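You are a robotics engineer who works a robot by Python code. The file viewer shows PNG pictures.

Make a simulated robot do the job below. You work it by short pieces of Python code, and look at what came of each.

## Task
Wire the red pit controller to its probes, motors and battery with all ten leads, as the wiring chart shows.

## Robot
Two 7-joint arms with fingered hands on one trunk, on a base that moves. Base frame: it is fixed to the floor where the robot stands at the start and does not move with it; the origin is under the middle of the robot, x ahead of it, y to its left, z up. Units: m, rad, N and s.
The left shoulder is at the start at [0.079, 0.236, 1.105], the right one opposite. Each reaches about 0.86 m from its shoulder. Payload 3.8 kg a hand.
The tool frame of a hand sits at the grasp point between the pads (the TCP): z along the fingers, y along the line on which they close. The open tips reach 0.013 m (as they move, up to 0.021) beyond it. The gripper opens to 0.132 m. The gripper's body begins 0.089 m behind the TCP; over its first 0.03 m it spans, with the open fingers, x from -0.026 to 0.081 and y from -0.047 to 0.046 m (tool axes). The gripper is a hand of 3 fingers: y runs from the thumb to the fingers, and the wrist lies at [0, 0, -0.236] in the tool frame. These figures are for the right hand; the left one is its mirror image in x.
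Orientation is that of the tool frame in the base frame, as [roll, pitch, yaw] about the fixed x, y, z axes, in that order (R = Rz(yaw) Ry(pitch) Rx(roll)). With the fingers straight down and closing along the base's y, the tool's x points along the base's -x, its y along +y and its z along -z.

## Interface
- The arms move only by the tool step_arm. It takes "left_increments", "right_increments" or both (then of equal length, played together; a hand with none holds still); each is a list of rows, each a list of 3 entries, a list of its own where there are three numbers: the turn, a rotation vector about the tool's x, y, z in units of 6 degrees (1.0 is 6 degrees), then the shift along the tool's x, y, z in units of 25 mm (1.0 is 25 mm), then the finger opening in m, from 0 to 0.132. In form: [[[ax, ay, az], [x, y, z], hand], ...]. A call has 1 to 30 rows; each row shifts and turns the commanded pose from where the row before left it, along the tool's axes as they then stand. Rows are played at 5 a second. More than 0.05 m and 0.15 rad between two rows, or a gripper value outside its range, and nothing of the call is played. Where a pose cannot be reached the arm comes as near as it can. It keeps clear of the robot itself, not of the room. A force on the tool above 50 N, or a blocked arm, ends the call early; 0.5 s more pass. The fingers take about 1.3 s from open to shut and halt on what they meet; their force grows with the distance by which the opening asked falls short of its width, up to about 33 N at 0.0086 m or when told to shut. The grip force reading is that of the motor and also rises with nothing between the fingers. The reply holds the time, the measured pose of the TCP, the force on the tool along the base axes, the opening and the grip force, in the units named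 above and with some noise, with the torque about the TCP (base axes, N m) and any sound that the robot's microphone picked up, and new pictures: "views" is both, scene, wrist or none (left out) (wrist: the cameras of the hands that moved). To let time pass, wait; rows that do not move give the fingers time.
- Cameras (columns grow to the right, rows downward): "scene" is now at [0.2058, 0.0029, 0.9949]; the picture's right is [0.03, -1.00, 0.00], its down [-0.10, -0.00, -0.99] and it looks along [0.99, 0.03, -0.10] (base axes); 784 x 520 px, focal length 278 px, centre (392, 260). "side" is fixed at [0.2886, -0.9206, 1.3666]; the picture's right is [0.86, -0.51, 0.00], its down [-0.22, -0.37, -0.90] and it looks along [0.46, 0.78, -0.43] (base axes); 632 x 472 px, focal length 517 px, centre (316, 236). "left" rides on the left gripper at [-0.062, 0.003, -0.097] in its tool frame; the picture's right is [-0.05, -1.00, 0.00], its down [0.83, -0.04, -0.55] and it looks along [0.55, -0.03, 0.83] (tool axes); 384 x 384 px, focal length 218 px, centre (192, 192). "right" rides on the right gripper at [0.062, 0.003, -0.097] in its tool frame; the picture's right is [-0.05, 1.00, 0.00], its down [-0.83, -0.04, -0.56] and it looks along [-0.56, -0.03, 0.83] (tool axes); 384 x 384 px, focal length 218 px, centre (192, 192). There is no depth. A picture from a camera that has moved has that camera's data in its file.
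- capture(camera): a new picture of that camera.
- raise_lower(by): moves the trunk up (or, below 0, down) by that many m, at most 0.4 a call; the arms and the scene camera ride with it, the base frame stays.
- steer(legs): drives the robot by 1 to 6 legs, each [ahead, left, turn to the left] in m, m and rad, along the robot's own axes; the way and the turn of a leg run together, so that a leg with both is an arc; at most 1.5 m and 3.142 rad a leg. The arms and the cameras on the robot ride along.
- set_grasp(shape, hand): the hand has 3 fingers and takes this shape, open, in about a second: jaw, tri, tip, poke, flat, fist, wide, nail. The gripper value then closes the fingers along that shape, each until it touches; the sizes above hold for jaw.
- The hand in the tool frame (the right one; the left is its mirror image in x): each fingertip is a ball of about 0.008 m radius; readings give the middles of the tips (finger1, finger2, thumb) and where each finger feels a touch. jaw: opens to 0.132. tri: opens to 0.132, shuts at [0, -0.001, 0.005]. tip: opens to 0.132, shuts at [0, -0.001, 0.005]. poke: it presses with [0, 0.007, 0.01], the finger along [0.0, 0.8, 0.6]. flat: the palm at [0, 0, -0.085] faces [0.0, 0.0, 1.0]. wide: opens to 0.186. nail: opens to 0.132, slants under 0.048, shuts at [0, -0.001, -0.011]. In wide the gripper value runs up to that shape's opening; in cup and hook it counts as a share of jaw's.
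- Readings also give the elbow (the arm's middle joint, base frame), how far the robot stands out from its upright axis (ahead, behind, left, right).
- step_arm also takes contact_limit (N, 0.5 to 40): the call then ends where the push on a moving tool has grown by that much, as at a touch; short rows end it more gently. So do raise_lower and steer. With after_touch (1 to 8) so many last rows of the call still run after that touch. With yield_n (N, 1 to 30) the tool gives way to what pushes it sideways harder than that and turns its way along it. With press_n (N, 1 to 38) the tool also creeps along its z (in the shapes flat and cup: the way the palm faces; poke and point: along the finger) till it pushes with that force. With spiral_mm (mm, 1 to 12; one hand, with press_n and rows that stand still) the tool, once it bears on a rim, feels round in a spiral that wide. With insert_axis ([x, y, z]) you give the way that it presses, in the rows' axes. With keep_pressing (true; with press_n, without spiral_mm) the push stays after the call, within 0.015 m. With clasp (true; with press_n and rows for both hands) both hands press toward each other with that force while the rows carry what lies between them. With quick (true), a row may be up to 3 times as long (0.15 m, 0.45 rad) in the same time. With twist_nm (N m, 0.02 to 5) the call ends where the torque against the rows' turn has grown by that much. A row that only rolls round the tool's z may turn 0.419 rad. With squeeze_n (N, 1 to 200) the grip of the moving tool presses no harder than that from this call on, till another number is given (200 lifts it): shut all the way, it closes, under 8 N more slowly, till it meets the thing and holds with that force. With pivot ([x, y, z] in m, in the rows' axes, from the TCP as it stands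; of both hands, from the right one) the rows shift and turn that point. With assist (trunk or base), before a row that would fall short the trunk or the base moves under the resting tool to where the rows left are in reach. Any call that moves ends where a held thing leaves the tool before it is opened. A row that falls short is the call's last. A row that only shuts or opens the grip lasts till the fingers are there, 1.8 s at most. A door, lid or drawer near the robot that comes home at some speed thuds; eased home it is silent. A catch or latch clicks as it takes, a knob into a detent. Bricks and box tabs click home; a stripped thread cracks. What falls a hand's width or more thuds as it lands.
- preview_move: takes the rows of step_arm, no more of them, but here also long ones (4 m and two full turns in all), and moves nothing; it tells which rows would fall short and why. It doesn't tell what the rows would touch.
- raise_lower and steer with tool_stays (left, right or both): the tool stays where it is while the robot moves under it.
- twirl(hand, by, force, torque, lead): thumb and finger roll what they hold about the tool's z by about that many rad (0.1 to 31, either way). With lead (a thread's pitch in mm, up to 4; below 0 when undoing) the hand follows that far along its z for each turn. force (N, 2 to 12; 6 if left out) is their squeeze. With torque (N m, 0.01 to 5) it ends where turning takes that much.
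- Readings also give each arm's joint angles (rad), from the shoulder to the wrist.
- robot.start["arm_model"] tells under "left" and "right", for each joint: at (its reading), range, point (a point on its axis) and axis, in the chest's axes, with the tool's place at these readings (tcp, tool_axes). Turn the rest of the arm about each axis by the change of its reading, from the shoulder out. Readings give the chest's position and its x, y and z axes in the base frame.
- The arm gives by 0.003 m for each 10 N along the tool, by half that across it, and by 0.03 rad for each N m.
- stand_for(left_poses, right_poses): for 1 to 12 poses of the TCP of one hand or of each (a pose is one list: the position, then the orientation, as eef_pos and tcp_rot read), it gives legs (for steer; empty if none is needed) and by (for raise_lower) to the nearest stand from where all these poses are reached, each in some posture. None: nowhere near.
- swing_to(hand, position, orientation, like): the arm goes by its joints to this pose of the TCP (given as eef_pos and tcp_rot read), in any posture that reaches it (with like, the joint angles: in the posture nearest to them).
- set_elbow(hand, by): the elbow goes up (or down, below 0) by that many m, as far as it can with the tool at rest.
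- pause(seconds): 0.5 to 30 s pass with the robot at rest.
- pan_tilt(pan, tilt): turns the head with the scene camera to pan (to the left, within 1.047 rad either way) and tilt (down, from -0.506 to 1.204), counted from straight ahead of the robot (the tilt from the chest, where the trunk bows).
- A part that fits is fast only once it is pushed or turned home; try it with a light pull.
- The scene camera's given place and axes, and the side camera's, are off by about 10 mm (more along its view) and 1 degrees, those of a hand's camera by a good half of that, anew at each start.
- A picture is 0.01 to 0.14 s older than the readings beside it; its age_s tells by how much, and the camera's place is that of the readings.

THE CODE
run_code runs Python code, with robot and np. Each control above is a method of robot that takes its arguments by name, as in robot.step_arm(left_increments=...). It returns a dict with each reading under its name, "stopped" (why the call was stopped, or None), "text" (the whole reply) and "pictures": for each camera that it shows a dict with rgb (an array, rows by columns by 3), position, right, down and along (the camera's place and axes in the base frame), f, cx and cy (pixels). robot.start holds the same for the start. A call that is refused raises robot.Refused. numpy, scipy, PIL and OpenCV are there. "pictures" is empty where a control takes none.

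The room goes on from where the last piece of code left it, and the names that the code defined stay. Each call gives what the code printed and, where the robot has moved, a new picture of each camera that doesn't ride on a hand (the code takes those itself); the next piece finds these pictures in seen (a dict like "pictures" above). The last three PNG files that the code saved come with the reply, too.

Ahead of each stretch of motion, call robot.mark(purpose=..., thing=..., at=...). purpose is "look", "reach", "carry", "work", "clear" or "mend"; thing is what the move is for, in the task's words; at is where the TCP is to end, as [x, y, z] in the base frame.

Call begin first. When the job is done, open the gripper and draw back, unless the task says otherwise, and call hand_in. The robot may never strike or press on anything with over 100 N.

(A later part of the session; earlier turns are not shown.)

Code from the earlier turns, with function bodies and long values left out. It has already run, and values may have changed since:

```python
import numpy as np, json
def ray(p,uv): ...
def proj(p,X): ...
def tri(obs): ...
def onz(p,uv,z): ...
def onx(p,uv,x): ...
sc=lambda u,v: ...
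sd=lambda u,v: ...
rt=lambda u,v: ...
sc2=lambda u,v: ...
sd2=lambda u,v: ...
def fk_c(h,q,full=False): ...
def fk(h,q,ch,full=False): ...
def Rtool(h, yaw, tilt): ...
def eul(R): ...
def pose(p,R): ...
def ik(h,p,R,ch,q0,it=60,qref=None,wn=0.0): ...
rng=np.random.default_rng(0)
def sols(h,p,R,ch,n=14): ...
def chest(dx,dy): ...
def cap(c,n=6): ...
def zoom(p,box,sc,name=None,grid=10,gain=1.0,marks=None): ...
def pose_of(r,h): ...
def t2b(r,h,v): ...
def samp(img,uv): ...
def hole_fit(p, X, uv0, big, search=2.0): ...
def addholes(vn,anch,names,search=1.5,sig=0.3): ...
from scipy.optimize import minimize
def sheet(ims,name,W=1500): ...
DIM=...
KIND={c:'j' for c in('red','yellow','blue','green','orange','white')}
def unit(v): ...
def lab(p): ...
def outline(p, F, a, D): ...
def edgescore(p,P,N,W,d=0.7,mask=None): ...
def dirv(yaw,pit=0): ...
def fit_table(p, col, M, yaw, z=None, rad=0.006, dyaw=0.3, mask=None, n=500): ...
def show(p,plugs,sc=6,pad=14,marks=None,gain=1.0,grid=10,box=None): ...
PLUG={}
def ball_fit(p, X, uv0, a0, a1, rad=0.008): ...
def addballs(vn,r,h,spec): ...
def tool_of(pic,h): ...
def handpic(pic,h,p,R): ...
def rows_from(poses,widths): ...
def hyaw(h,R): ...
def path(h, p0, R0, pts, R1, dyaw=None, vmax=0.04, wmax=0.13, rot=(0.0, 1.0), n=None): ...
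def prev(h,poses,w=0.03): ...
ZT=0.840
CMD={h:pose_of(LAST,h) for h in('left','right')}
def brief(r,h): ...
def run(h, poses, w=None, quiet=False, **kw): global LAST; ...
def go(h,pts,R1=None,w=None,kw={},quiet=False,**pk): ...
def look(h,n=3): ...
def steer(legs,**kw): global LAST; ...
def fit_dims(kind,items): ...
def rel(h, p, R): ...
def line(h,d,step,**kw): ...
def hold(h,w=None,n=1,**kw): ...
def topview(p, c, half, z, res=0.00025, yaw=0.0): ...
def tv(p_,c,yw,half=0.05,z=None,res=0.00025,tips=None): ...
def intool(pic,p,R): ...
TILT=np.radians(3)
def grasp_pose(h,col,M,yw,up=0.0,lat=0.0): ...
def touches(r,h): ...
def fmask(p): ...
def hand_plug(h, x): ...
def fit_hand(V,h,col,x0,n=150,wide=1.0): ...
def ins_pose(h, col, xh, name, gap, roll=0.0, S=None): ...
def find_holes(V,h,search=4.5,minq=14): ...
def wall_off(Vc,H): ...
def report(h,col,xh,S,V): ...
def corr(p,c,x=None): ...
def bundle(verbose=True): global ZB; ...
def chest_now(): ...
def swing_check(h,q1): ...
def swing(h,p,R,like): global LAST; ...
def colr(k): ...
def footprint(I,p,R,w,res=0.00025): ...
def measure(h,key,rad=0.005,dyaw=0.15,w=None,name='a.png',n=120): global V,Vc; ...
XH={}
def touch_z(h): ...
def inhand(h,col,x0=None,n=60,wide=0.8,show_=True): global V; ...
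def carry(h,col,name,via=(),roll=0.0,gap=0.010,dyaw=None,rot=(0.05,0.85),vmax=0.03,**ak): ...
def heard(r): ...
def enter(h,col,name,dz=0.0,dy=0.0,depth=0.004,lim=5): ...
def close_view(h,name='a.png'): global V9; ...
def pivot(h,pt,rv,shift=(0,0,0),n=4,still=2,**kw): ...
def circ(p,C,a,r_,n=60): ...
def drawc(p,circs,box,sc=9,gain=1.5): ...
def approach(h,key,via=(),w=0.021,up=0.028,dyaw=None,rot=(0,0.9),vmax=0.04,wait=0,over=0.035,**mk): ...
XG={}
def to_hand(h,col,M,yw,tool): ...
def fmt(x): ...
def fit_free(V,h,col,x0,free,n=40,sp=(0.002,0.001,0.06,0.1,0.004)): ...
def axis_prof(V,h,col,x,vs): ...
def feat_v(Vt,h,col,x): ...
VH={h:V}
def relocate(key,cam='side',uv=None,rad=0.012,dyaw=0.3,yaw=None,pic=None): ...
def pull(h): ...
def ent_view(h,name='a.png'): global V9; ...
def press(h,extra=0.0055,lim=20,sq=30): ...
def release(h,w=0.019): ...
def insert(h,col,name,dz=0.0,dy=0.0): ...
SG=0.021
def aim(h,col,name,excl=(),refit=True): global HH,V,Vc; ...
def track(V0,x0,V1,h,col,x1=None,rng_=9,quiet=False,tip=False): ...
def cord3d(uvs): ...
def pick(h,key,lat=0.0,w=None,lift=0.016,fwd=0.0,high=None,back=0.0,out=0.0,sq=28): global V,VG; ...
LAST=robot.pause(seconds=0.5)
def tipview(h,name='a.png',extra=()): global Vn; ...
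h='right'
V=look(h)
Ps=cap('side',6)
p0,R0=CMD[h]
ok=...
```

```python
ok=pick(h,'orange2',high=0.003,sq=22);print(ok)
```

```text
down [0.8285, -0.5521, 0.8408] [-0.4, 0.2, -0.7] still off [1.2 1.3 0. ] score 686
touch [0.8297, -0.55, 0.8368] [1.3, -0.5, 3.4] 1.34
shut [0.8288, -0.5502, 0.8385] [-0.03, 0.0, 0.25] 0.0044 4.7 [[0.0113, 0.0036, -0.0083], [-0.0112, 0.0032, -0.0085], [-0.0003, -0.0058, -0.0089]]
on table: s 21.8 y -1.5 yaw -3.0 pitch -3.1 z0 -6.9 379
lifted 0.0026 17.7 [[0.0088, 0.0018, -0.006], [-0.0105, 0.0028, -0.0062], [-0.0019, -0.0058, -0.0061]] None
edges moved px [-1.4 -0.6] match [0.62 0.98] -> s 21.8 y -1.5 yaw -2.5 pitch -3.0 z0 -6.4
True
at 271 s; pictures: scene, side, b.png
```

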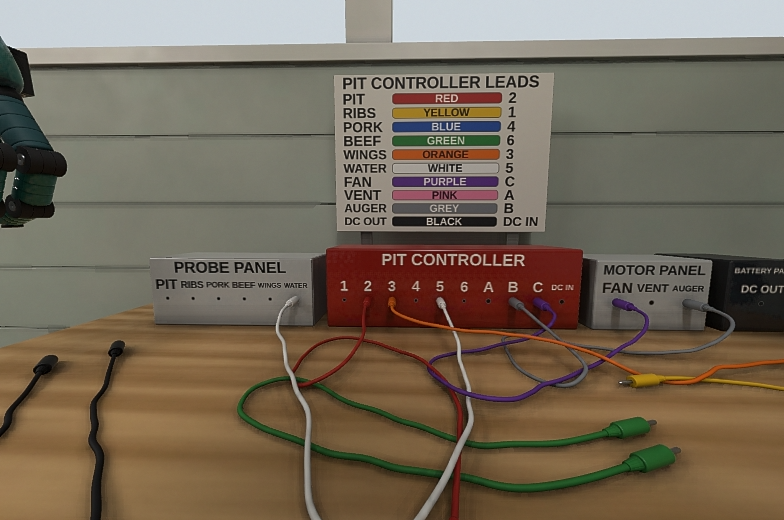

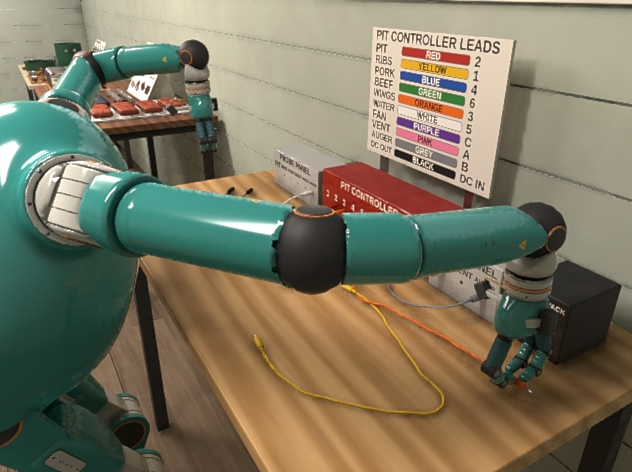

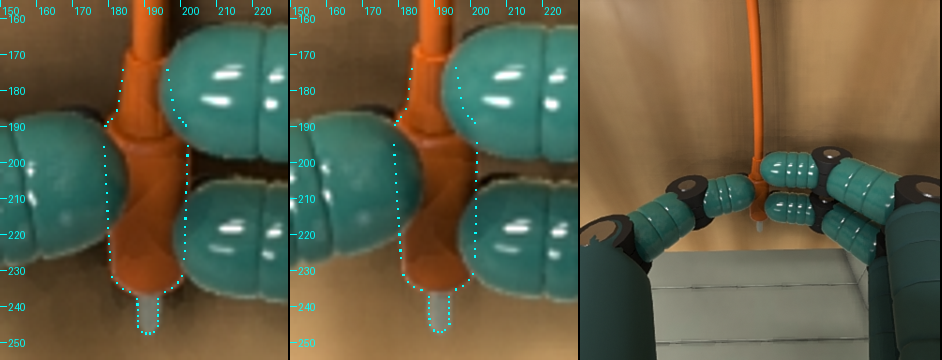

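```python
p0,R0=CMD[h]
R1=Rtool(h,np.radians(-35),TILT)
ps=path(h,p0,R0,[[0.77,-0.51,0.93],[0.70,-0.42,1.04],[0.74,-0.28,1.10]],R1,vmax=0.026,rot=(0.1,1.0))
print(len(ps),prev(h,ps[:31],0.0)[:300])
robot.mark(purpose="carry",thing="orange lead's plug, to socket WINGS",at=[0.888,0.243,0.88])
run(h,ps,0.0)
Ps=cap('side',3);sheet([zoom(Ps,(230,190,460,380),4,grid=20,gain=1.1)],'a.png')
```

```text
19 every row is in reach
right fingertips at the last pose, as now bent (base frame): [[0.734, -0.267, 1.109], [0.754, -0.28, 1.11], [0.733, -0.29, 1.111]]
t 274.7 right p [0.7384, -0.2808, 1.099] rot [-3.138, 0.051, 2.535] F [0.0, 0.0, 0.2] w 0.001 g 22.2 q [2.084, 1.522, -1.075, 1.794, 1.927, -1.941, -0.127] elb [0.53, -0.4645, 1.2164] stop None
   right_touch: [[0.0088, 0.0018, -0.0047], [-0.0095, 0.003, -0.0055], [-0.0005, -0.0073, -0.0046]]
   off aim mm [-1.6 -0.8 -1. ] mrad [-2.  3.  4.]
at 275 s; pictures: scene, side, a.png
```

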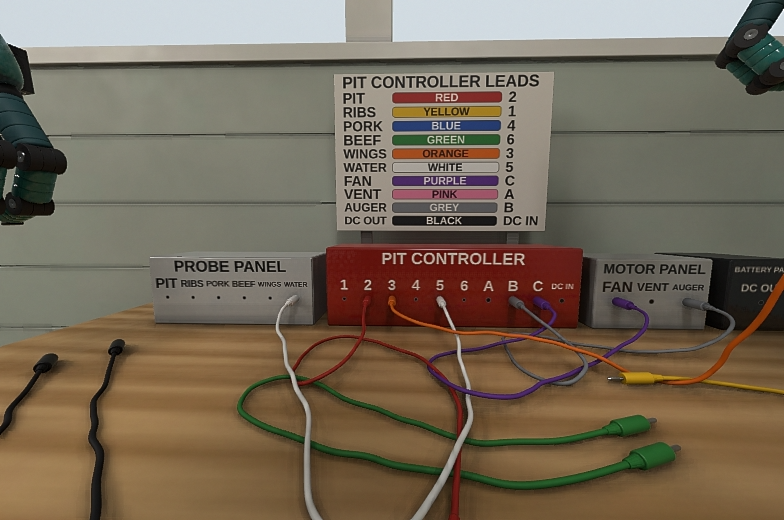

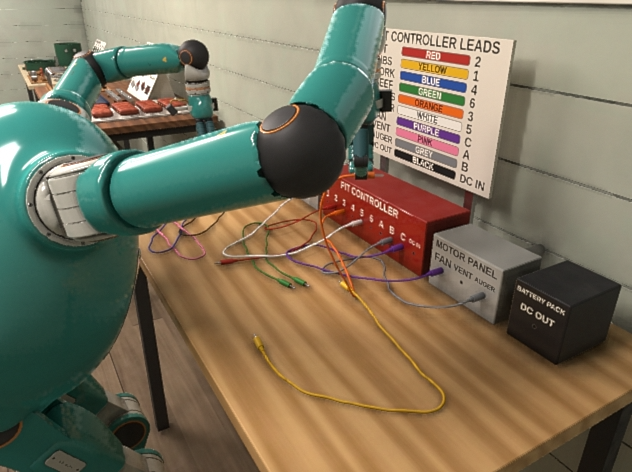

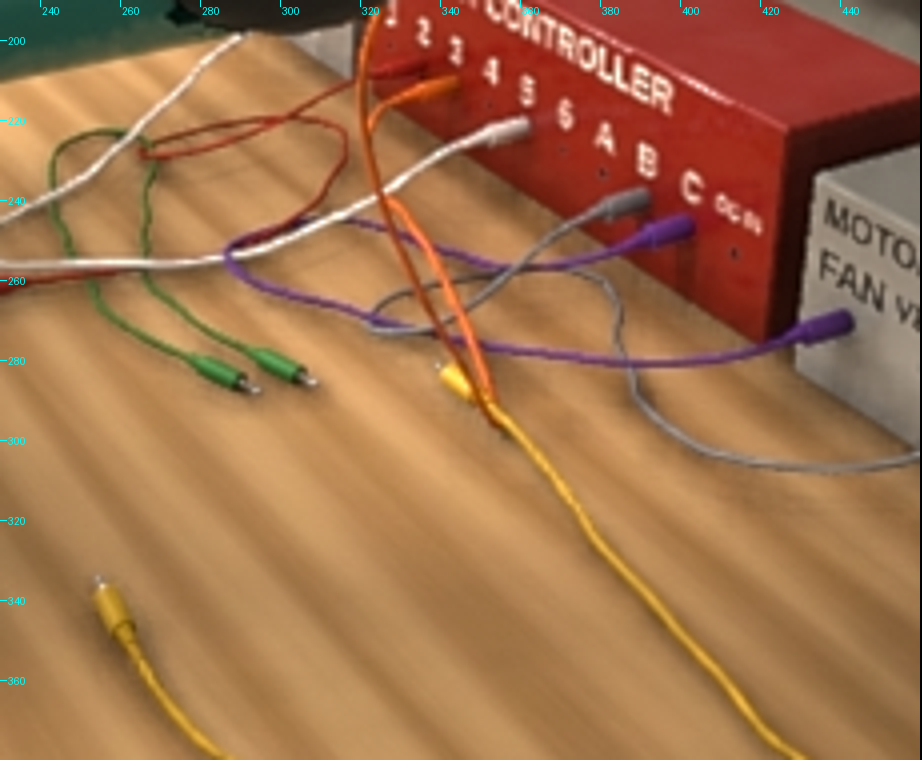

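```python
Vx=look(h);x,Vt=track(VH[h],XH[h],Vx,h,'orange',rng_=8)
sheet([show(Vt,[('orange',*hand_plug(h,x))],4,box=(150,155,230,255),gain=1.2),zoom(VH[h],(150,155,230,255),4,gain=1.2),zoom(Vx,(0,0,384,384),400/384,grid=0)],'a.png')
```

```text
edges moved px [-0.7  0.1] match [0.8  0.95] -> s 21.8 y -1.5 yaw -2.3 pitch -1.8 z0 -6.2
at 275 s; pictures: a.png
```

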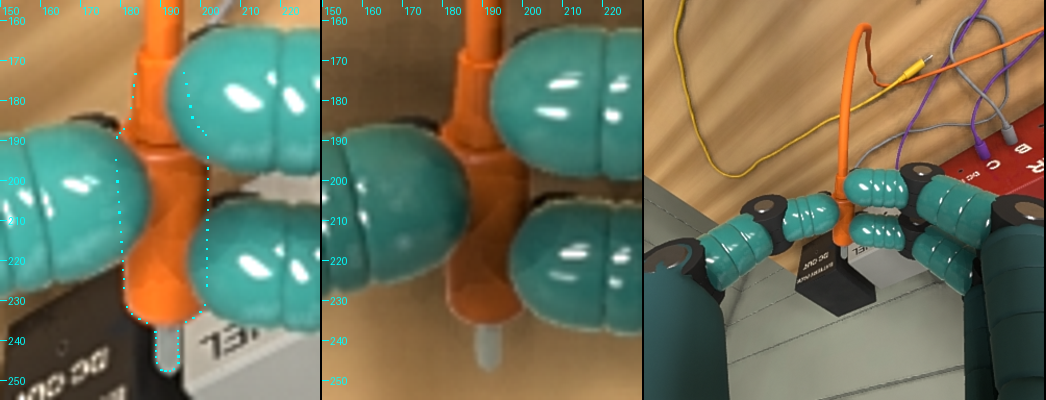

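```python
steer([[0,0.355,0]],contact_limit=4)
brief(LAST,h)
Ps=cap('side',3);Vx=look(h);sheet([zoom(Ps,(200,170,460,380),3,grid=20,gain=1.1),zoom(Vx,(0,0,384,384),630/384,grid=0)],'a.png')
```

```text
base [0.2865, 0.2944, -0.008] chest [0.3189, 0.2929, 1.1022] [0.915, -0.0026, -0.4034] stopped in leg 1: the robot was blocked (the scanner: something stands in the base's way); the commanded pose is now the measured one
t 283.5 right p [0.7399, -0.0203, 1.1002] rot [-3.139, 0.051, 2.533] F [-1.4, -0.6, 0.2] w 0.001 g 22.0 q [2.082, 1.524, -1.075, 1.794, 1.925, -1.943, -0.129] elb [0.5288, -0.202, 1.2131] stop stopped in leg 1: the robot was blocked (the scanner: something stands in the base's way); the commanded pose is now the measured one
   right_touch: [[0.0095, 0.0021, -0.0049], [-0.0099, 0.0027, -0.0052], [-0.0007, -0.0065, -0.0053]]
   stops so far: 1
   stopped in leg 1: the robot was blocked (the scanner: something stands in the base's way); the commanded pose is now the measured one
at 284 s; pictures: scene, side, a.png
```

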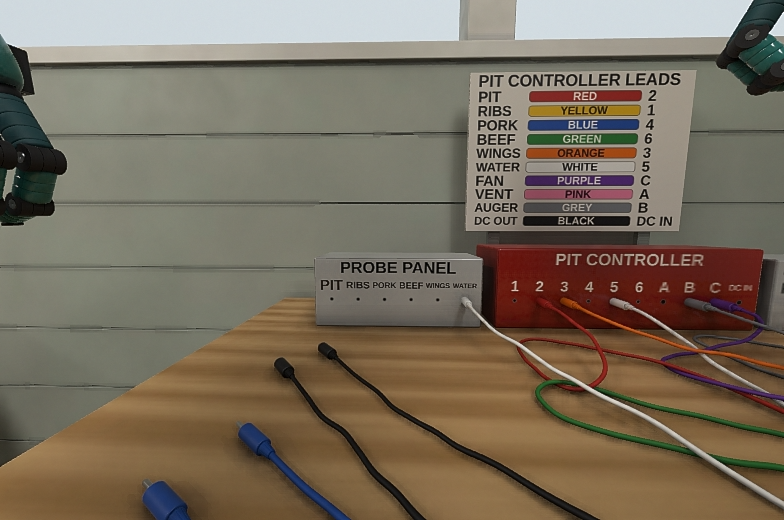

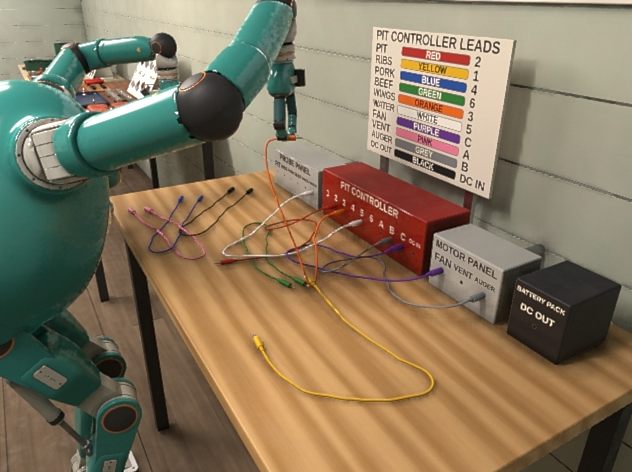

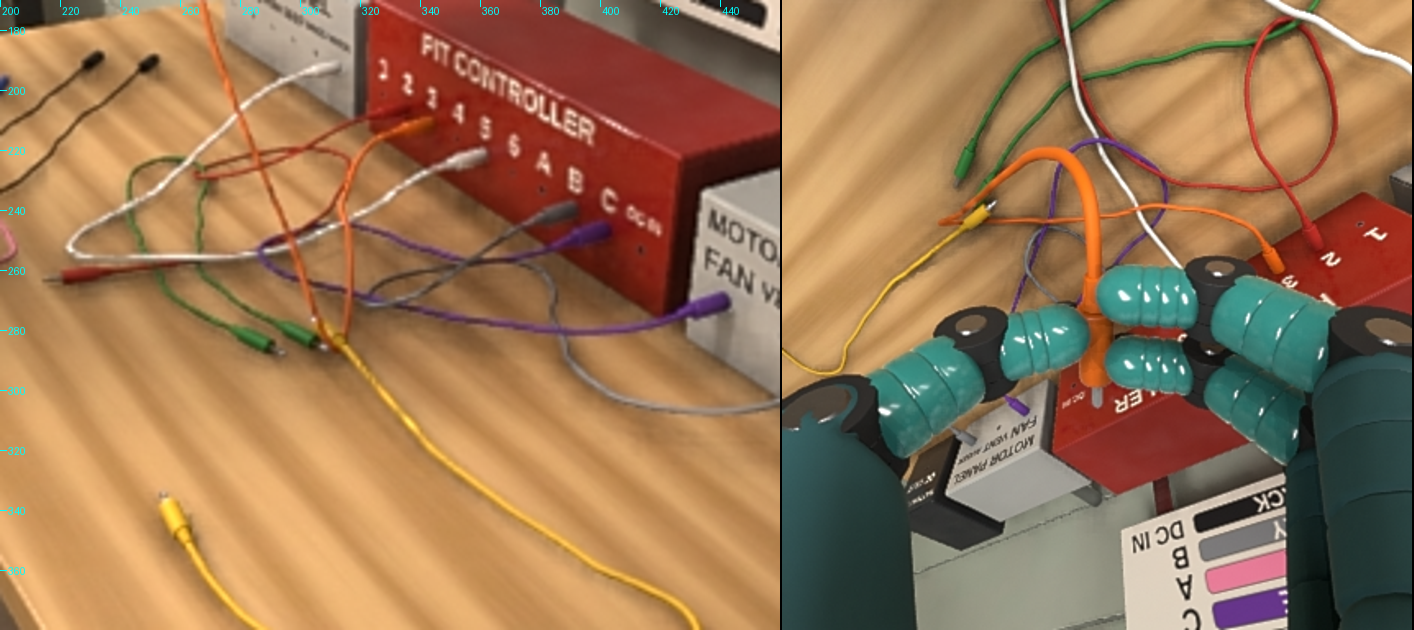

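```python
carry(h,'orange','WINGS',via=[[0.82,0.08,1.07],[0.83,0.21,0.97]],roll=np.radians(-10),vmax=0.025)
```

```text
t 287.8 right p [0.8858, 0.2447, 0.8787] rot [-2.968, 0.045, -3.09] F [0.2, 0.5, 0.1] w 0.0009 g 21.9 q [2.021, 0.545, -1.445, 1.119, 1.569, -1.602, -0.618] elb [0.6876, 0.0549, 1.1322] stop None
   right_touch: [[0.0094, 0.002, -0.0055], [-0.011, 0.0035, -0.0068], [-0.001, -0.0059, -0.005]]
   stops so far: 1
   off aim mm [-0.3  1.5  0.3] mrad [ 3. -1.  0.]
touch [[0.0094, 0.002, -0.0055], [-0.011, 0.0035, -0.0068], [-0.001, -0.0059, -0.005]]
holes ['BEEF', 'WINGS', '1'] offset mm [-0.4  1.   0.8] res px [ 0.1  0.3 -0.6 -0.   0.1 -1. ]
socket minus pin tip mm [ 9.9 -0.5  0.4] plug yaw, pitch deg [0.  0.1]
edges moved px [-0.1  0.4] match [0.81 0.96] -> s 21.8 y -1.4 yaw -2.0 pitch -2.3 z0 -6.5
socket minus pin tip mm [ 9.9 -1.   0.2] plug yaw, pitch deg [0.5 0.3]
at 289 s; pictures: scene, side, a.png
```

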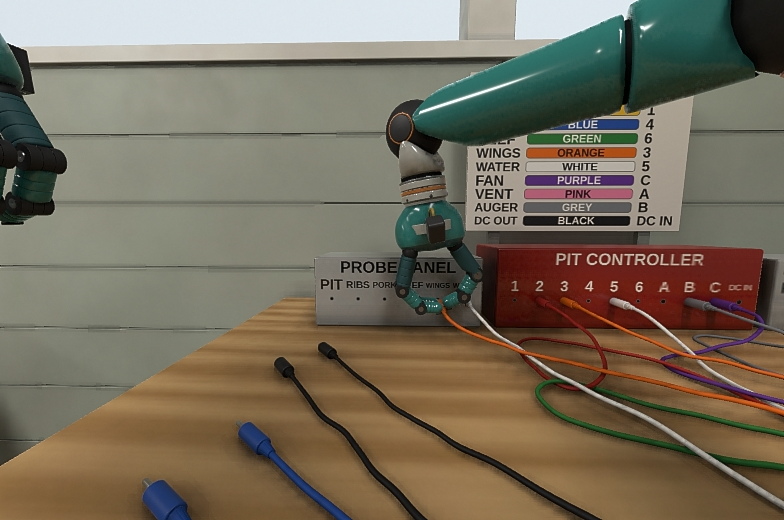

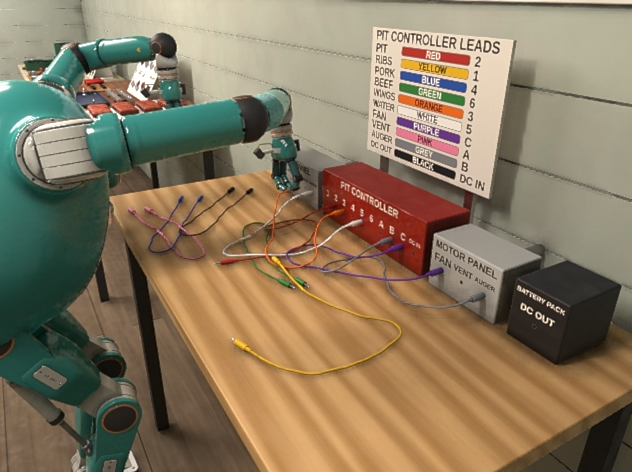

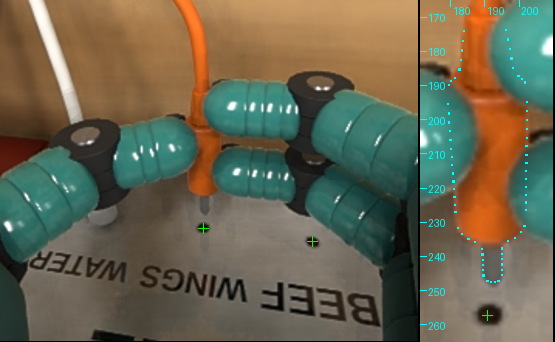

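```python
print(insert(h,'orange','WINGS'))
```

```text
enter: depth 3.5 F [-1.8, -0.5, -0.1]  []
edges moved px [-0.1  0.2] match [0.94 1.  ] -> s 21.8 y -1.3 yaw -2.3 pitch -2.2 z0 -6.5
press: to home -1.1 F [-11.53, 1.13, 0.92]  ['heard: snap'] [[0.0089, 0.0022, -0.0047], [-0.0107, 0.0029, -0.0063], [-0.0009, -0.0055, -0.0062]]
edges moved px [ 0.2 -1.5] match [0.71 0.99] -> s 21.8 y -1.4 yaw -1.5 pitch -2.3 z0 -5.3
pull [4.63, 2.86, 1.81] [] [0.9104, 0.2442, 0.8778]
True
at 295 s; pictures: scene, side, a.png
```

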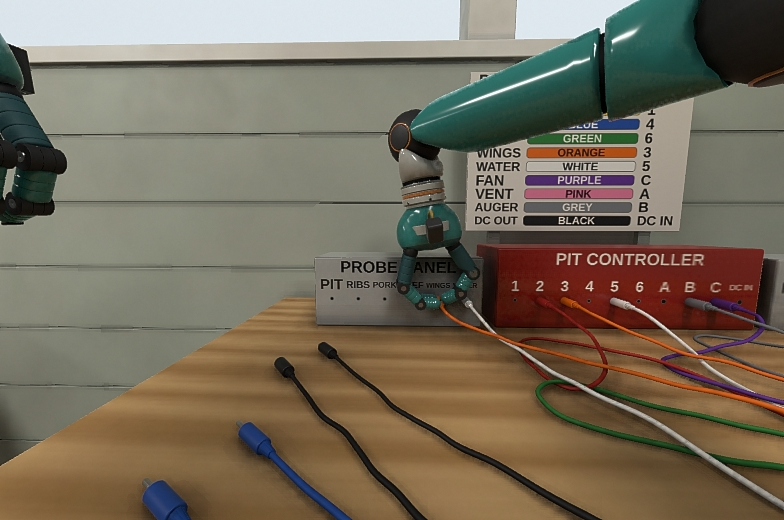

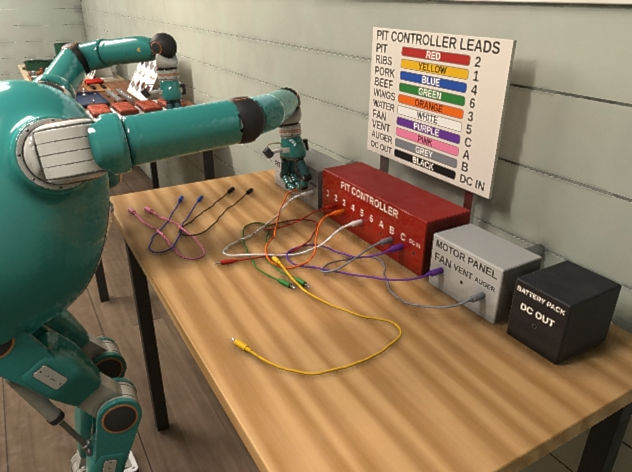

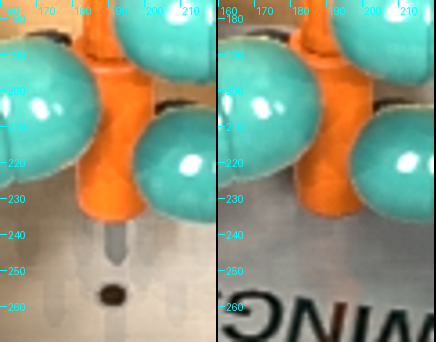

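```python
Ps=cap('side',10);Psc=corr(Ps,'side')
T1=topview(Psc,np.array([0.70,0.06,0]),0.42,ZT+0.003,0.00115)
sheet([zoom(Ps,(205,205,365,365),4.7,grid=10,gain=1.15),T1],'a.png')
sheet([zoom(Ps,(110,175,270,275),8,grid=10,gain=1.15)],'b.png')
```

```text
at 295 s; pictures: a.png, b.png
```

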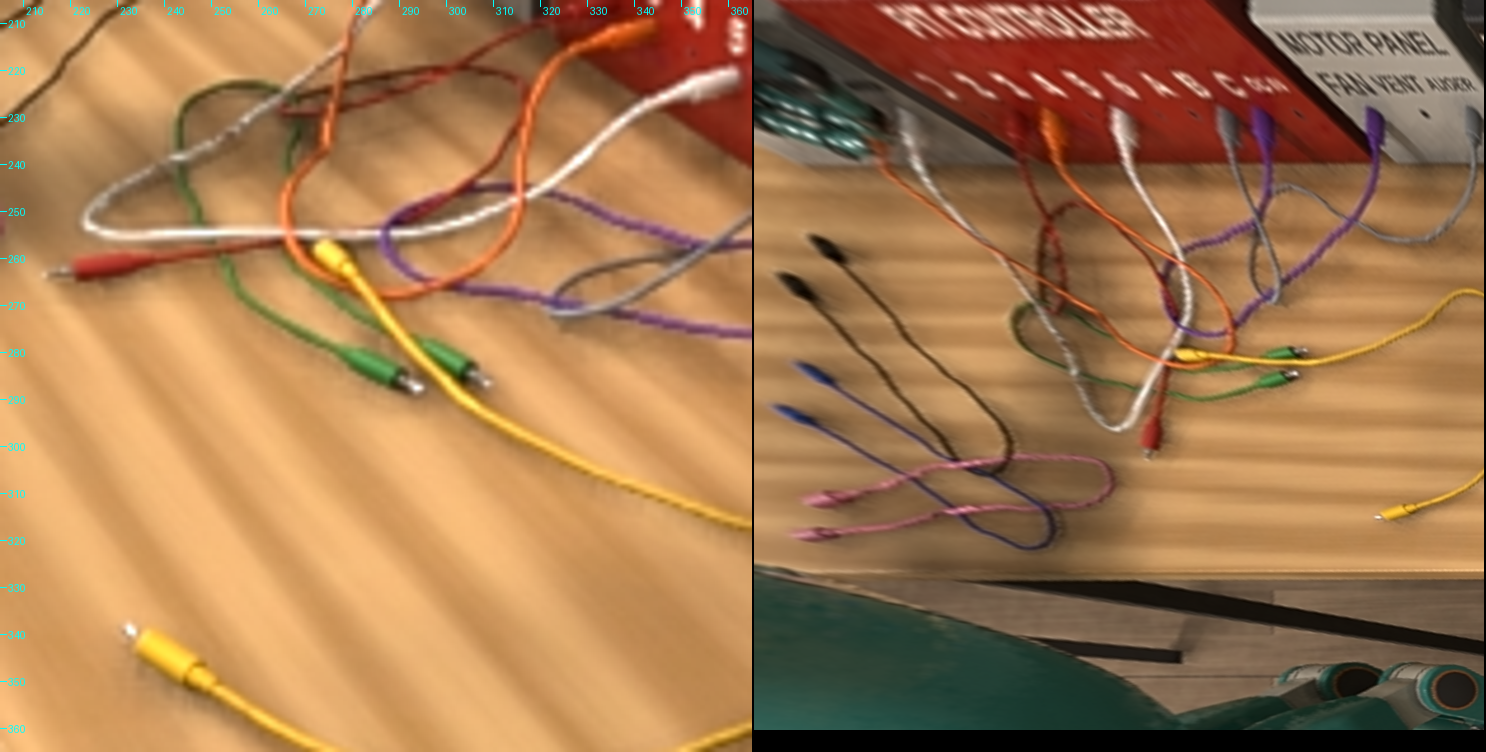

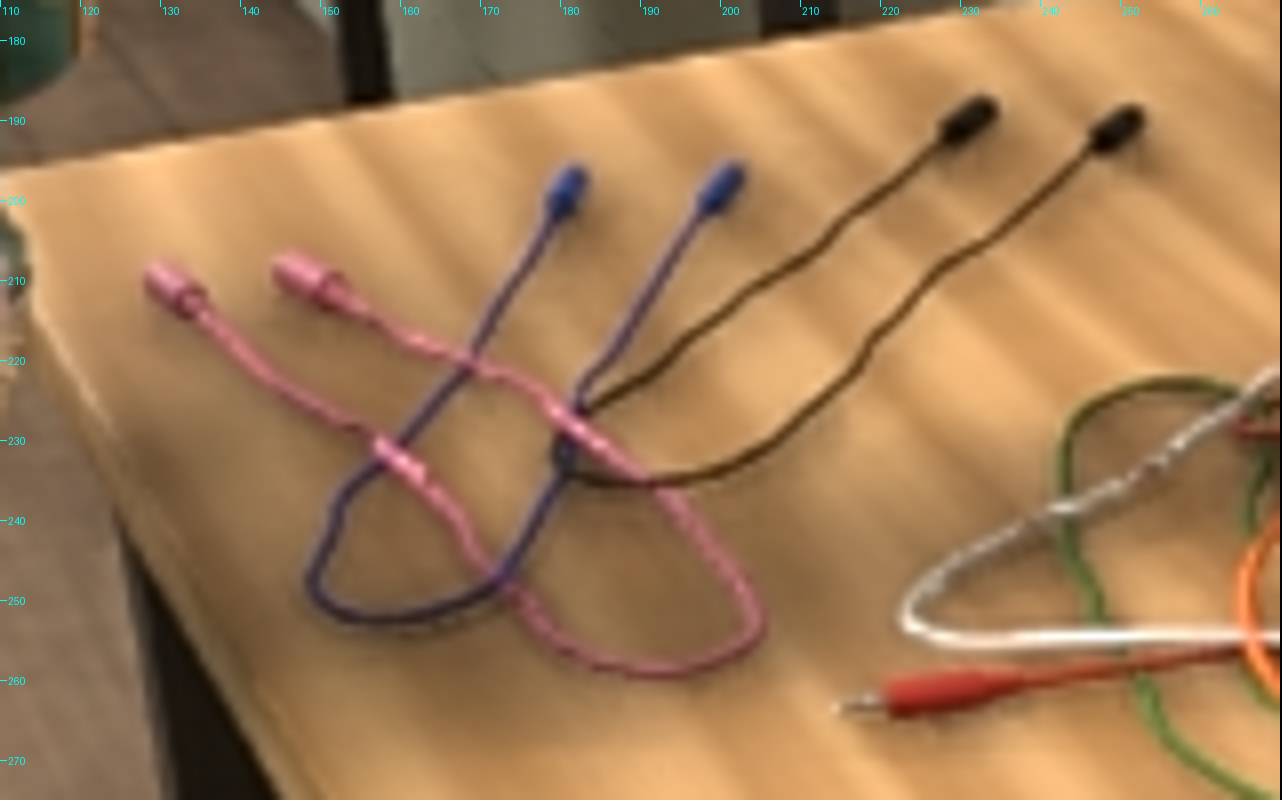

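```python
for z in (0.0054,0.012,0.02): print(z,onz(Psc,(275.5,259),ZT+z),onz(Psc,(283,270),ZT+z))
via=release(h)
M=onz(Psc,(275.5,259),ZT+0.012);PLUG['yellow2']=[M,np.radians(88)]
p,R=grasp_pose(h,'yellow',M,np.radians(88),up=0.05);p0,R0=CMD[h]
ps=path(h,p0,R0,via+[[0.80,0.12,0.96],p+[0.01,0.01,0.03],p],R,rot=(0.15,0.9),vmax=0.035);ps.append(ps[-1]);print(len(ps),prev(h,ps,0.019)[:100])
robot.mark(purpose="reach",thing="yellow lead's plug",at=[float(v) for v in p-[0,0,0.04]])
run(h,ps,0.019)
V=look(h);Vc=corr(V,h);Ps=cap('side',6);Psc=corr(Ps,'side')
sheet([zoom(V,(0,0,384,384),2,grid=20),zoom(Ps,(240,220,330,310),7,grid=10,gain=1.15)],'a.png')
```

```text
0.0054 [ 0.7105 -0.0221  0.8454] [ 0.7024 -0.0734  0.8454]
0.012 [ 0.7051 -0.0334  0.852 ] [ 0.6971 -0.084   0.852 ]
0.02 [ 0.6986 -0.0471  0.86  ] [ 0.6908 -0.0969  0.86  ]
released 0.0191 [0.0, 0.7, -0.6] None []
19 every row is in reach
right fingertips at the last pose, as now bent (base frame): [[0.686, -0.056, 
t 299.8 right p [0.7048, -0.0432, 0.8884] rot [-3.141, 0.046, -1.604] F [-0.2, 0.0, -0.5] w 0.0194 g 0.0 q [1.62, 1.714, -1.232, 2.103, 1.752, -1.363, -2.337] elb [0.4748, -0.2395, 1.1714] stop None
   stops so far: 1
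   off aim mm [-0.  -1.1 -0.6] mrad [-6. -0.  2.]
at 300 s; pictures: scene, side, a.png
```

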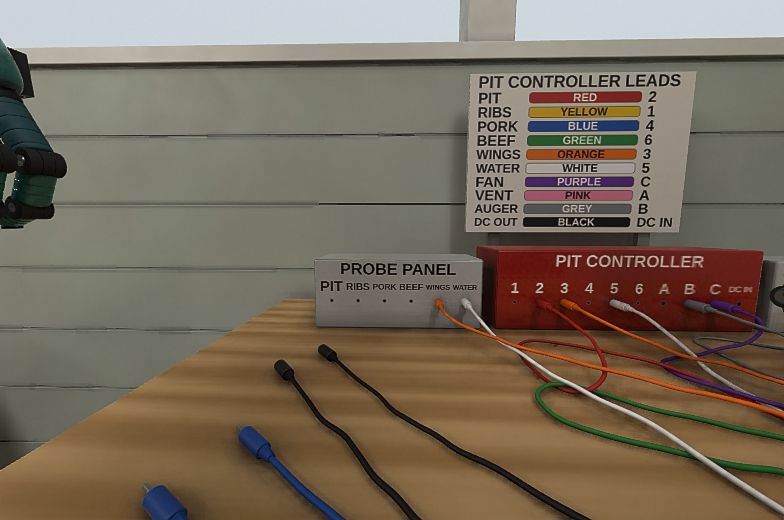

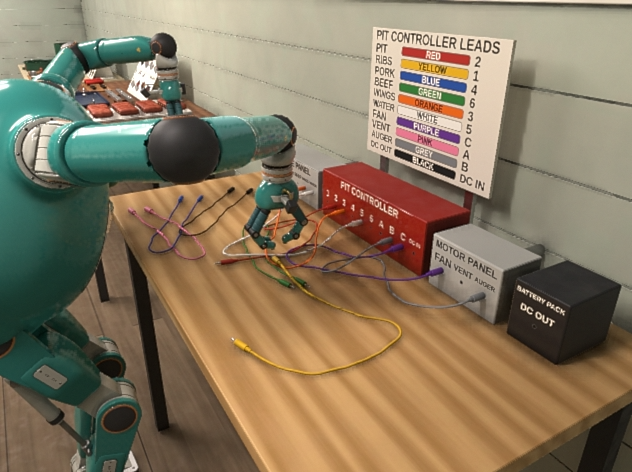

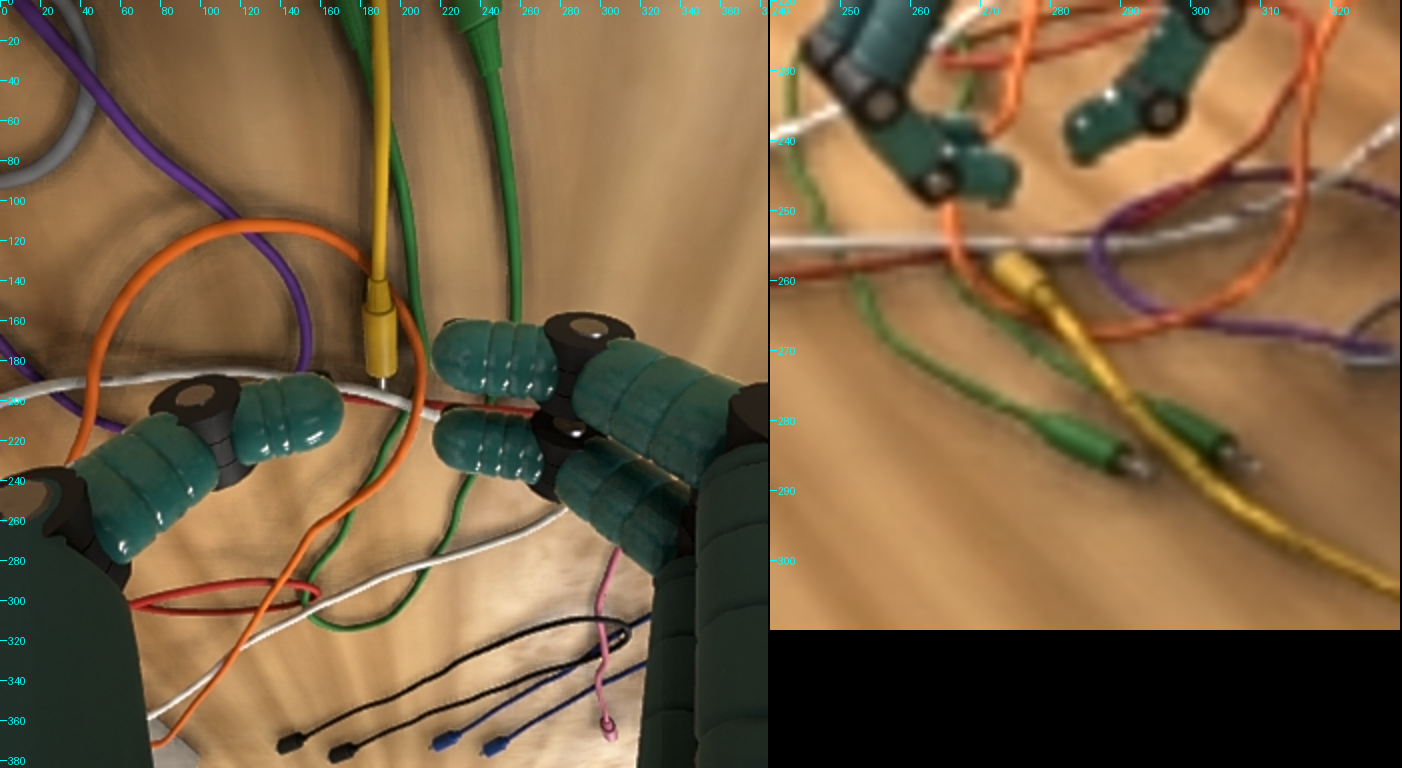

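```python
def fit3d(pics,col,x0,n=300,sp=(0.004,0.004,0.005,0.15,0.25),masks=None):
    D=DIM[KIND[col]]
    for p in pics: lab(p)
    masks=masks or [None]*len(pics)
    def ax(x): return np.array([np.cos(x[3])*np.cos(x[4]),np.sin(x[3])*np.cos(x[4]),np.sin(x[4])])
    def f(x,d): a=ax(x);return -sum(edgescore(p,*outline(p,x[:3]+a*D['L']/2,a,D),d,m) for p,m in zip(pics,masks))
    x0=np.array(x0,float);C=[x0]+[x0+rng.uniform(-1,1,5)*sp for i in range(n)];v=[f(c,1.3) for c in C];best=None
    for i in np.argsort(v)[:4]:
        x=C[i]
        for d in (1.2,0.7):
            o=minimize(f,x,args=(d,),method='Nelder-Mead',options=dict(initial_simplex=np.vstack([x,x+np.diag([6e-4,6e-4,8e-4,0.04,0.06])]),xatol=3e-5,fatol=0.2));x=o.x
        if best is None or o.fun<best.fun: best=o
    x=best.x;print(x[:3],np.degrees(x[3:]).round(1),round(-best.fun));return x,x[:3]+ax(x)*D['L']/2,ax(x)
X,res=tri([(Vc,(190,170)),(Psc,(275.2,259))]);print(X,res)
x,F_,a_=fit3d([Vc,Psc],'yellow',list(X)+[np.radians(88),0])
for nm,uh,us in (('orange apex',(138,112),(293,266.5)),):
    print(nm,tri([(Vc,uh),(Psc,us)]))
sheet([show(Vc,[('yellow',F_,a_)],6,pad=25),show(Psc,[('yellow',F_,a_)],12,pad=14)],'a.png')
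```

```text
[ 0.7068 -0.0307  0.85  ] [array([1.3, 0.8]), array([0.5, 0.1])]
[ 0.7077 -0.029   0.8485] [ 84.4 -16. ] 1594
orange apex (array([ 0.7317, -0.0692,  0.8442]), [array([5.7, 1.6]), array([ 1.6, -0.3])])
at 300 s; pictures: a.png
```

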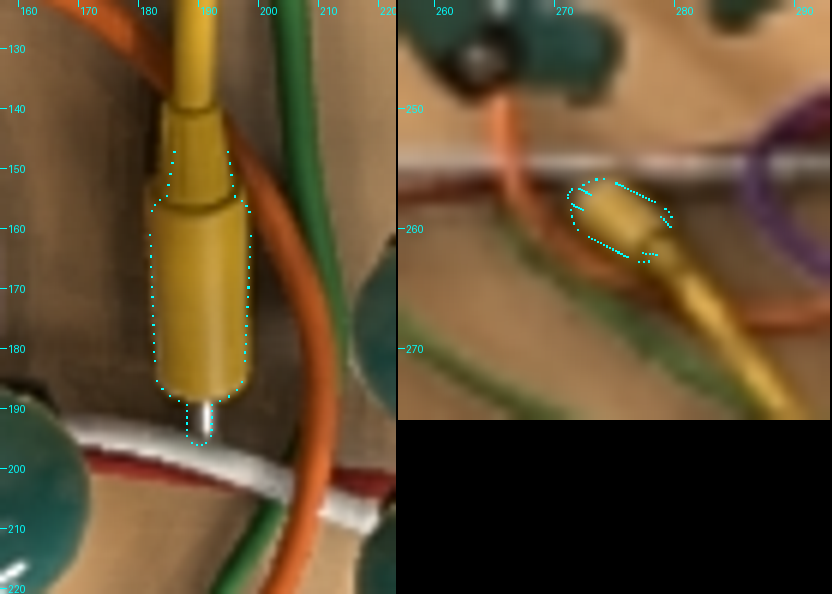

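```python
def curve3d(pA,A,pB,B):
    # for each point of A in picture pA, the place on its ray whose projection in pB lies on the polyline B
    B=np.array(B,float);Bd=np.vstack([np.linspace(B[i],B[i+1],40) for i in range(len(B)-1)]);out=[]
    for uv in A:
        zs=np.linspace(ZT,ZT+0.06,240);X=np.array([onz(pA,uv,z) for z in zs]);q=proj(pB,X);d=np.linalg.norm(q[:,None]-Bd[None],axis=2).min(1);i=d.argmin();out.append(X[i]);print(uv,X[i].round(4),round(d[i],2))
    return np.array(out)
Y=curve3d(Vc,[(189,140),(189.5,120),(189.7,100),(190,80),(190,60),(190,40),(190.3,20),(190.5,3)],Psc,[(279,262.5),(281.5,266),(285,271),(289,276),(293,281),(297.5,286),(302.5,291),(309,295)])
O=curve3d(Vc,[(208,170),(200,152),(180,130),(160,116),(138,112),(115,114),(90,124)],Psc,[(266,252),(267,258),(271,262.5),(277,265.5),(286,267.3),(295,266.5),(303,264),(310,261),(314,256),(316,248)])
for uv in [(203,120),(198,80),(254,80),(257,120)]: print('green',onz(Vc,uv,ZT+0.002))
```

```text
(189, 140) [ 0.7063 -0.052   0.8485] 0.04
(189.5, 120) [ 0.7048 -0.0642  0.8483] 0.05
(189.7, 100) [ 0.7037 -0.0749  0.847 ] 0.04
(190, 80) [ 0.7026 -0.0849  0.8468] 0.02
(190, 60) [ 0.7017 -0.0941  0.8465] 0.05
(190, 40) [ 0.7009 -0.1025  0.8463] 0.03
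(190.3, 20) [ 0.7    -0.1101  0.8465] 0.04
(190.5, 3) [ 0.6994 -0.1161  0.8465] 0.03
(208, 170) [ 0.6955 -0.0275  0.8453] 0.04
(200, 152) [ 0.7001 -0.0408  0.8435] 0.04
(180, 130) [ 0.7116 -0.0566  0.8425] 0.08
(160, 116) [ 0.7224 -0.0668  0.844 ] 0.06
(138, 112) [ 0.7348 -0.0704  0.8443] 0.07
(115, 114) [ 0.7484 -0.0707  0.845 ] 0.08
(90, 124) [ 0.7657 -0.0659  0.844 ] 0.09
green [ 0.6968 -0.0614  0.842 ]
green [ 0.6982 -0.0838  0.842 ]
green [ 0.6672 -0.081   0.842 ]
green [ 0.6636 -0.0583  0.842 ]
at 300 s; pictures: none, as the robot has not moved
```

```python
M=np.array([0.7077,-0.0300,0.8478]);yw=np.radians(85);PLUG['yellow2']=[M,yw]
R=Rtool(h,yw,np.radians(-4));p=M+dirv(yw)*(0.0123-SG);p[2]=0.847
p,R=rel(h,p,R);p0,R0=CMD[h]
run(h,path(h,p0,R0,[p+[0,0,0.015],p],R,vmax=0.011,rot=(0,0.6)),0.019)
V0=Vc;V=look(h);Vc=corr(V,h)
x,F_,a_=fit3d([Vc,V0,Psc],'yellow',list(M)+[yw,-0.15],masks=[fmask(Vc),None,None])
sheet([zoom(V,(100,120,290,290),3.5,grid=10),show(Vc,[('yellow',F_,a_)],5,pad=20)],'a.png')
```

```text
t 301.3 right p [0.7054, -0.0391, 0.8466] rot [-3.141, -0.065, -1.654] F [0.6, 0.6, -0.3] w 0.0194 g 0.0 q [1.639, 1.613, -1.339, 2.128, 1.588, -1.375, -2.152] elb [0.5041, -0.2309, 1.1532] stop None
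   stops so far: 1
   off aim mm [-1.6 -1.5 -1. ] mrad [-2. -1.  6.]
[ 0.7071 -0.0318  0.8494] [87.3 -5.5] 2391
at 301 s; pictures: scene, side, a.png
```

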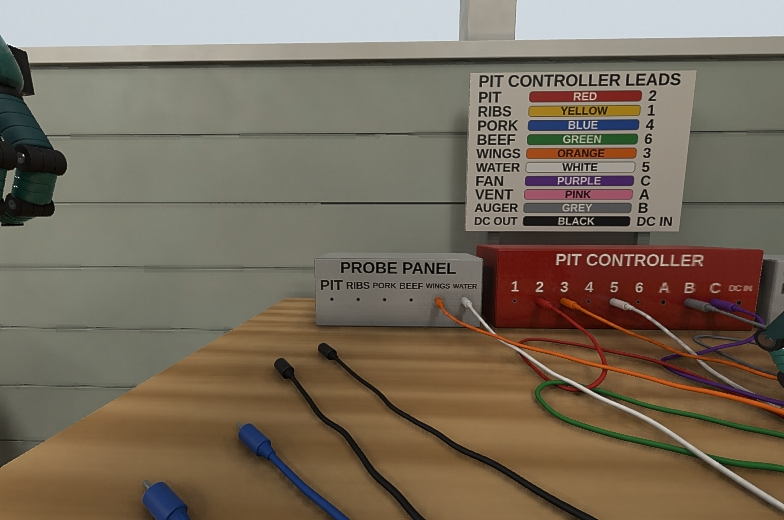

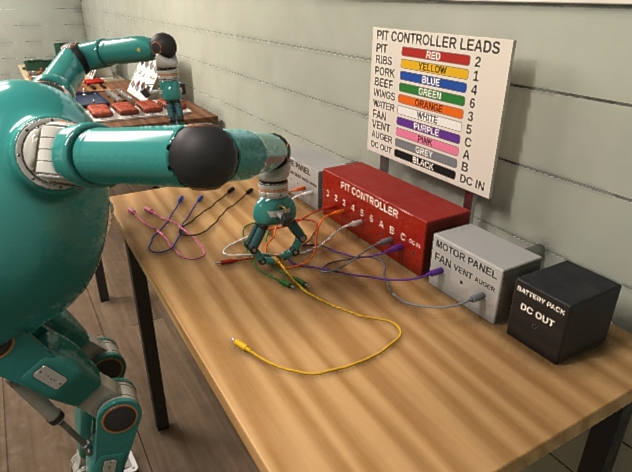

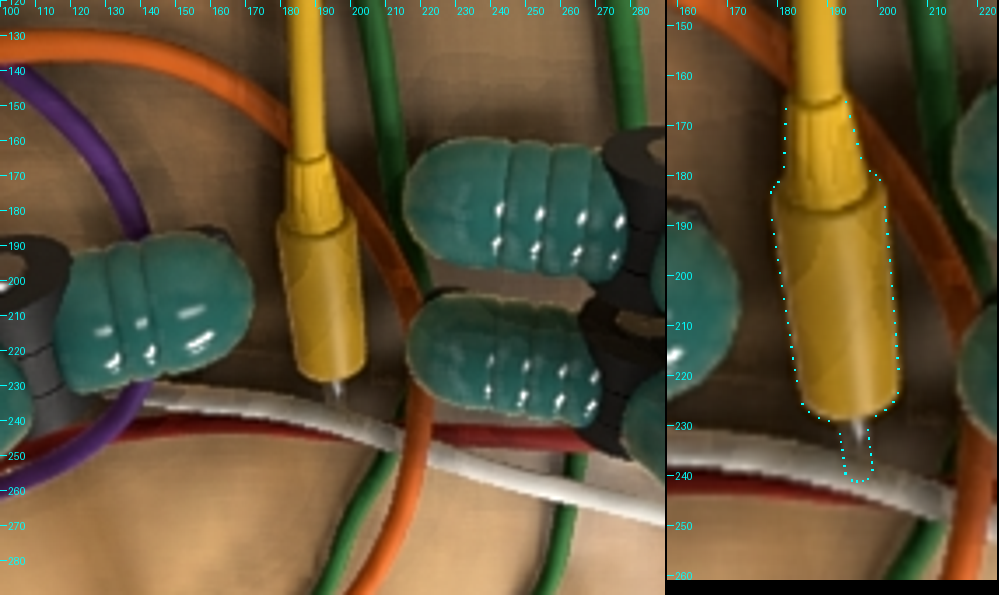

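```python
M=x[:3].copy();yw=x[3];PLUG['yellow2']=[M,yw]
R=Rtool(h,yw,np.radians(-4));p=M+dirv(yw)*(0.0123-SG);p[2]=0.8432
p,R=rel(h,p,R);p0,R0=CMD[h]
run(h,[(p0,R0),((p0+p)/2,R),(p,R),(p,R)],0.019,contact_limit=2.5)
hold(h,0.0,4,squeeze_n=5)
VG=look(h,2);x0=np.array([0.021,-0.0008,-0.05,0,-0.0065]);XG[h],Vt,q=fit_free(VG,h,'yellow',x0,(0,1,2),300,(0.003,0.0015,0.13,0,0));print(fmt(XG[h]),q)
sheet([zoom(VG,(100,120,290,290),3.5,grid=10),show(Vt,[('yellow',*hand_plug(h,XG[h]))],5,pad=20)],'a.png')
```

```text
t 302.1 right p [0.7074, -0.0395, 0.8444] rot [3.141, -0.072, -1.621] F [0.8, 0.2, 0.0] w 0.0194 g 0.0 q [1.634, 1.606, -1.34, 2.126, 1.576, -1.375, -2.178] elb [0.5061, -0.2319, 1.1546] stop None
   stops so far: 1
   off aim mm [-0.8 -0.6  0.2] mrad [-4. -0.  3.]
t 304.0 right p [0.7072, -0.0395, 0.8446] rot [3.141, -0.071, -1.623] F [-0.19, 0.23, 0.4] w 0.0022 g 4.8 q [1.634, 1.607, -1.34, 2.126, 1.576, -1.374, -2.178] elb [0.5057, -0.2305, 1.1523] stop None
   right_touch: [[0.0082, 0.0013, -0.0038], [-0.0098, 0.0032, -0.0045], [-0.0006, -0.0077, -0.0038]]
   stops so far: 1
   off aim mm [-1.  -0.6  0.4] mrad [-3. -0.  1.]
s 18.8 y -1.8 yaw -0.1 pitch 0.0 z0 -6.5 394.867876273923
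at 304 s; pictures: scene, side, a.png
```

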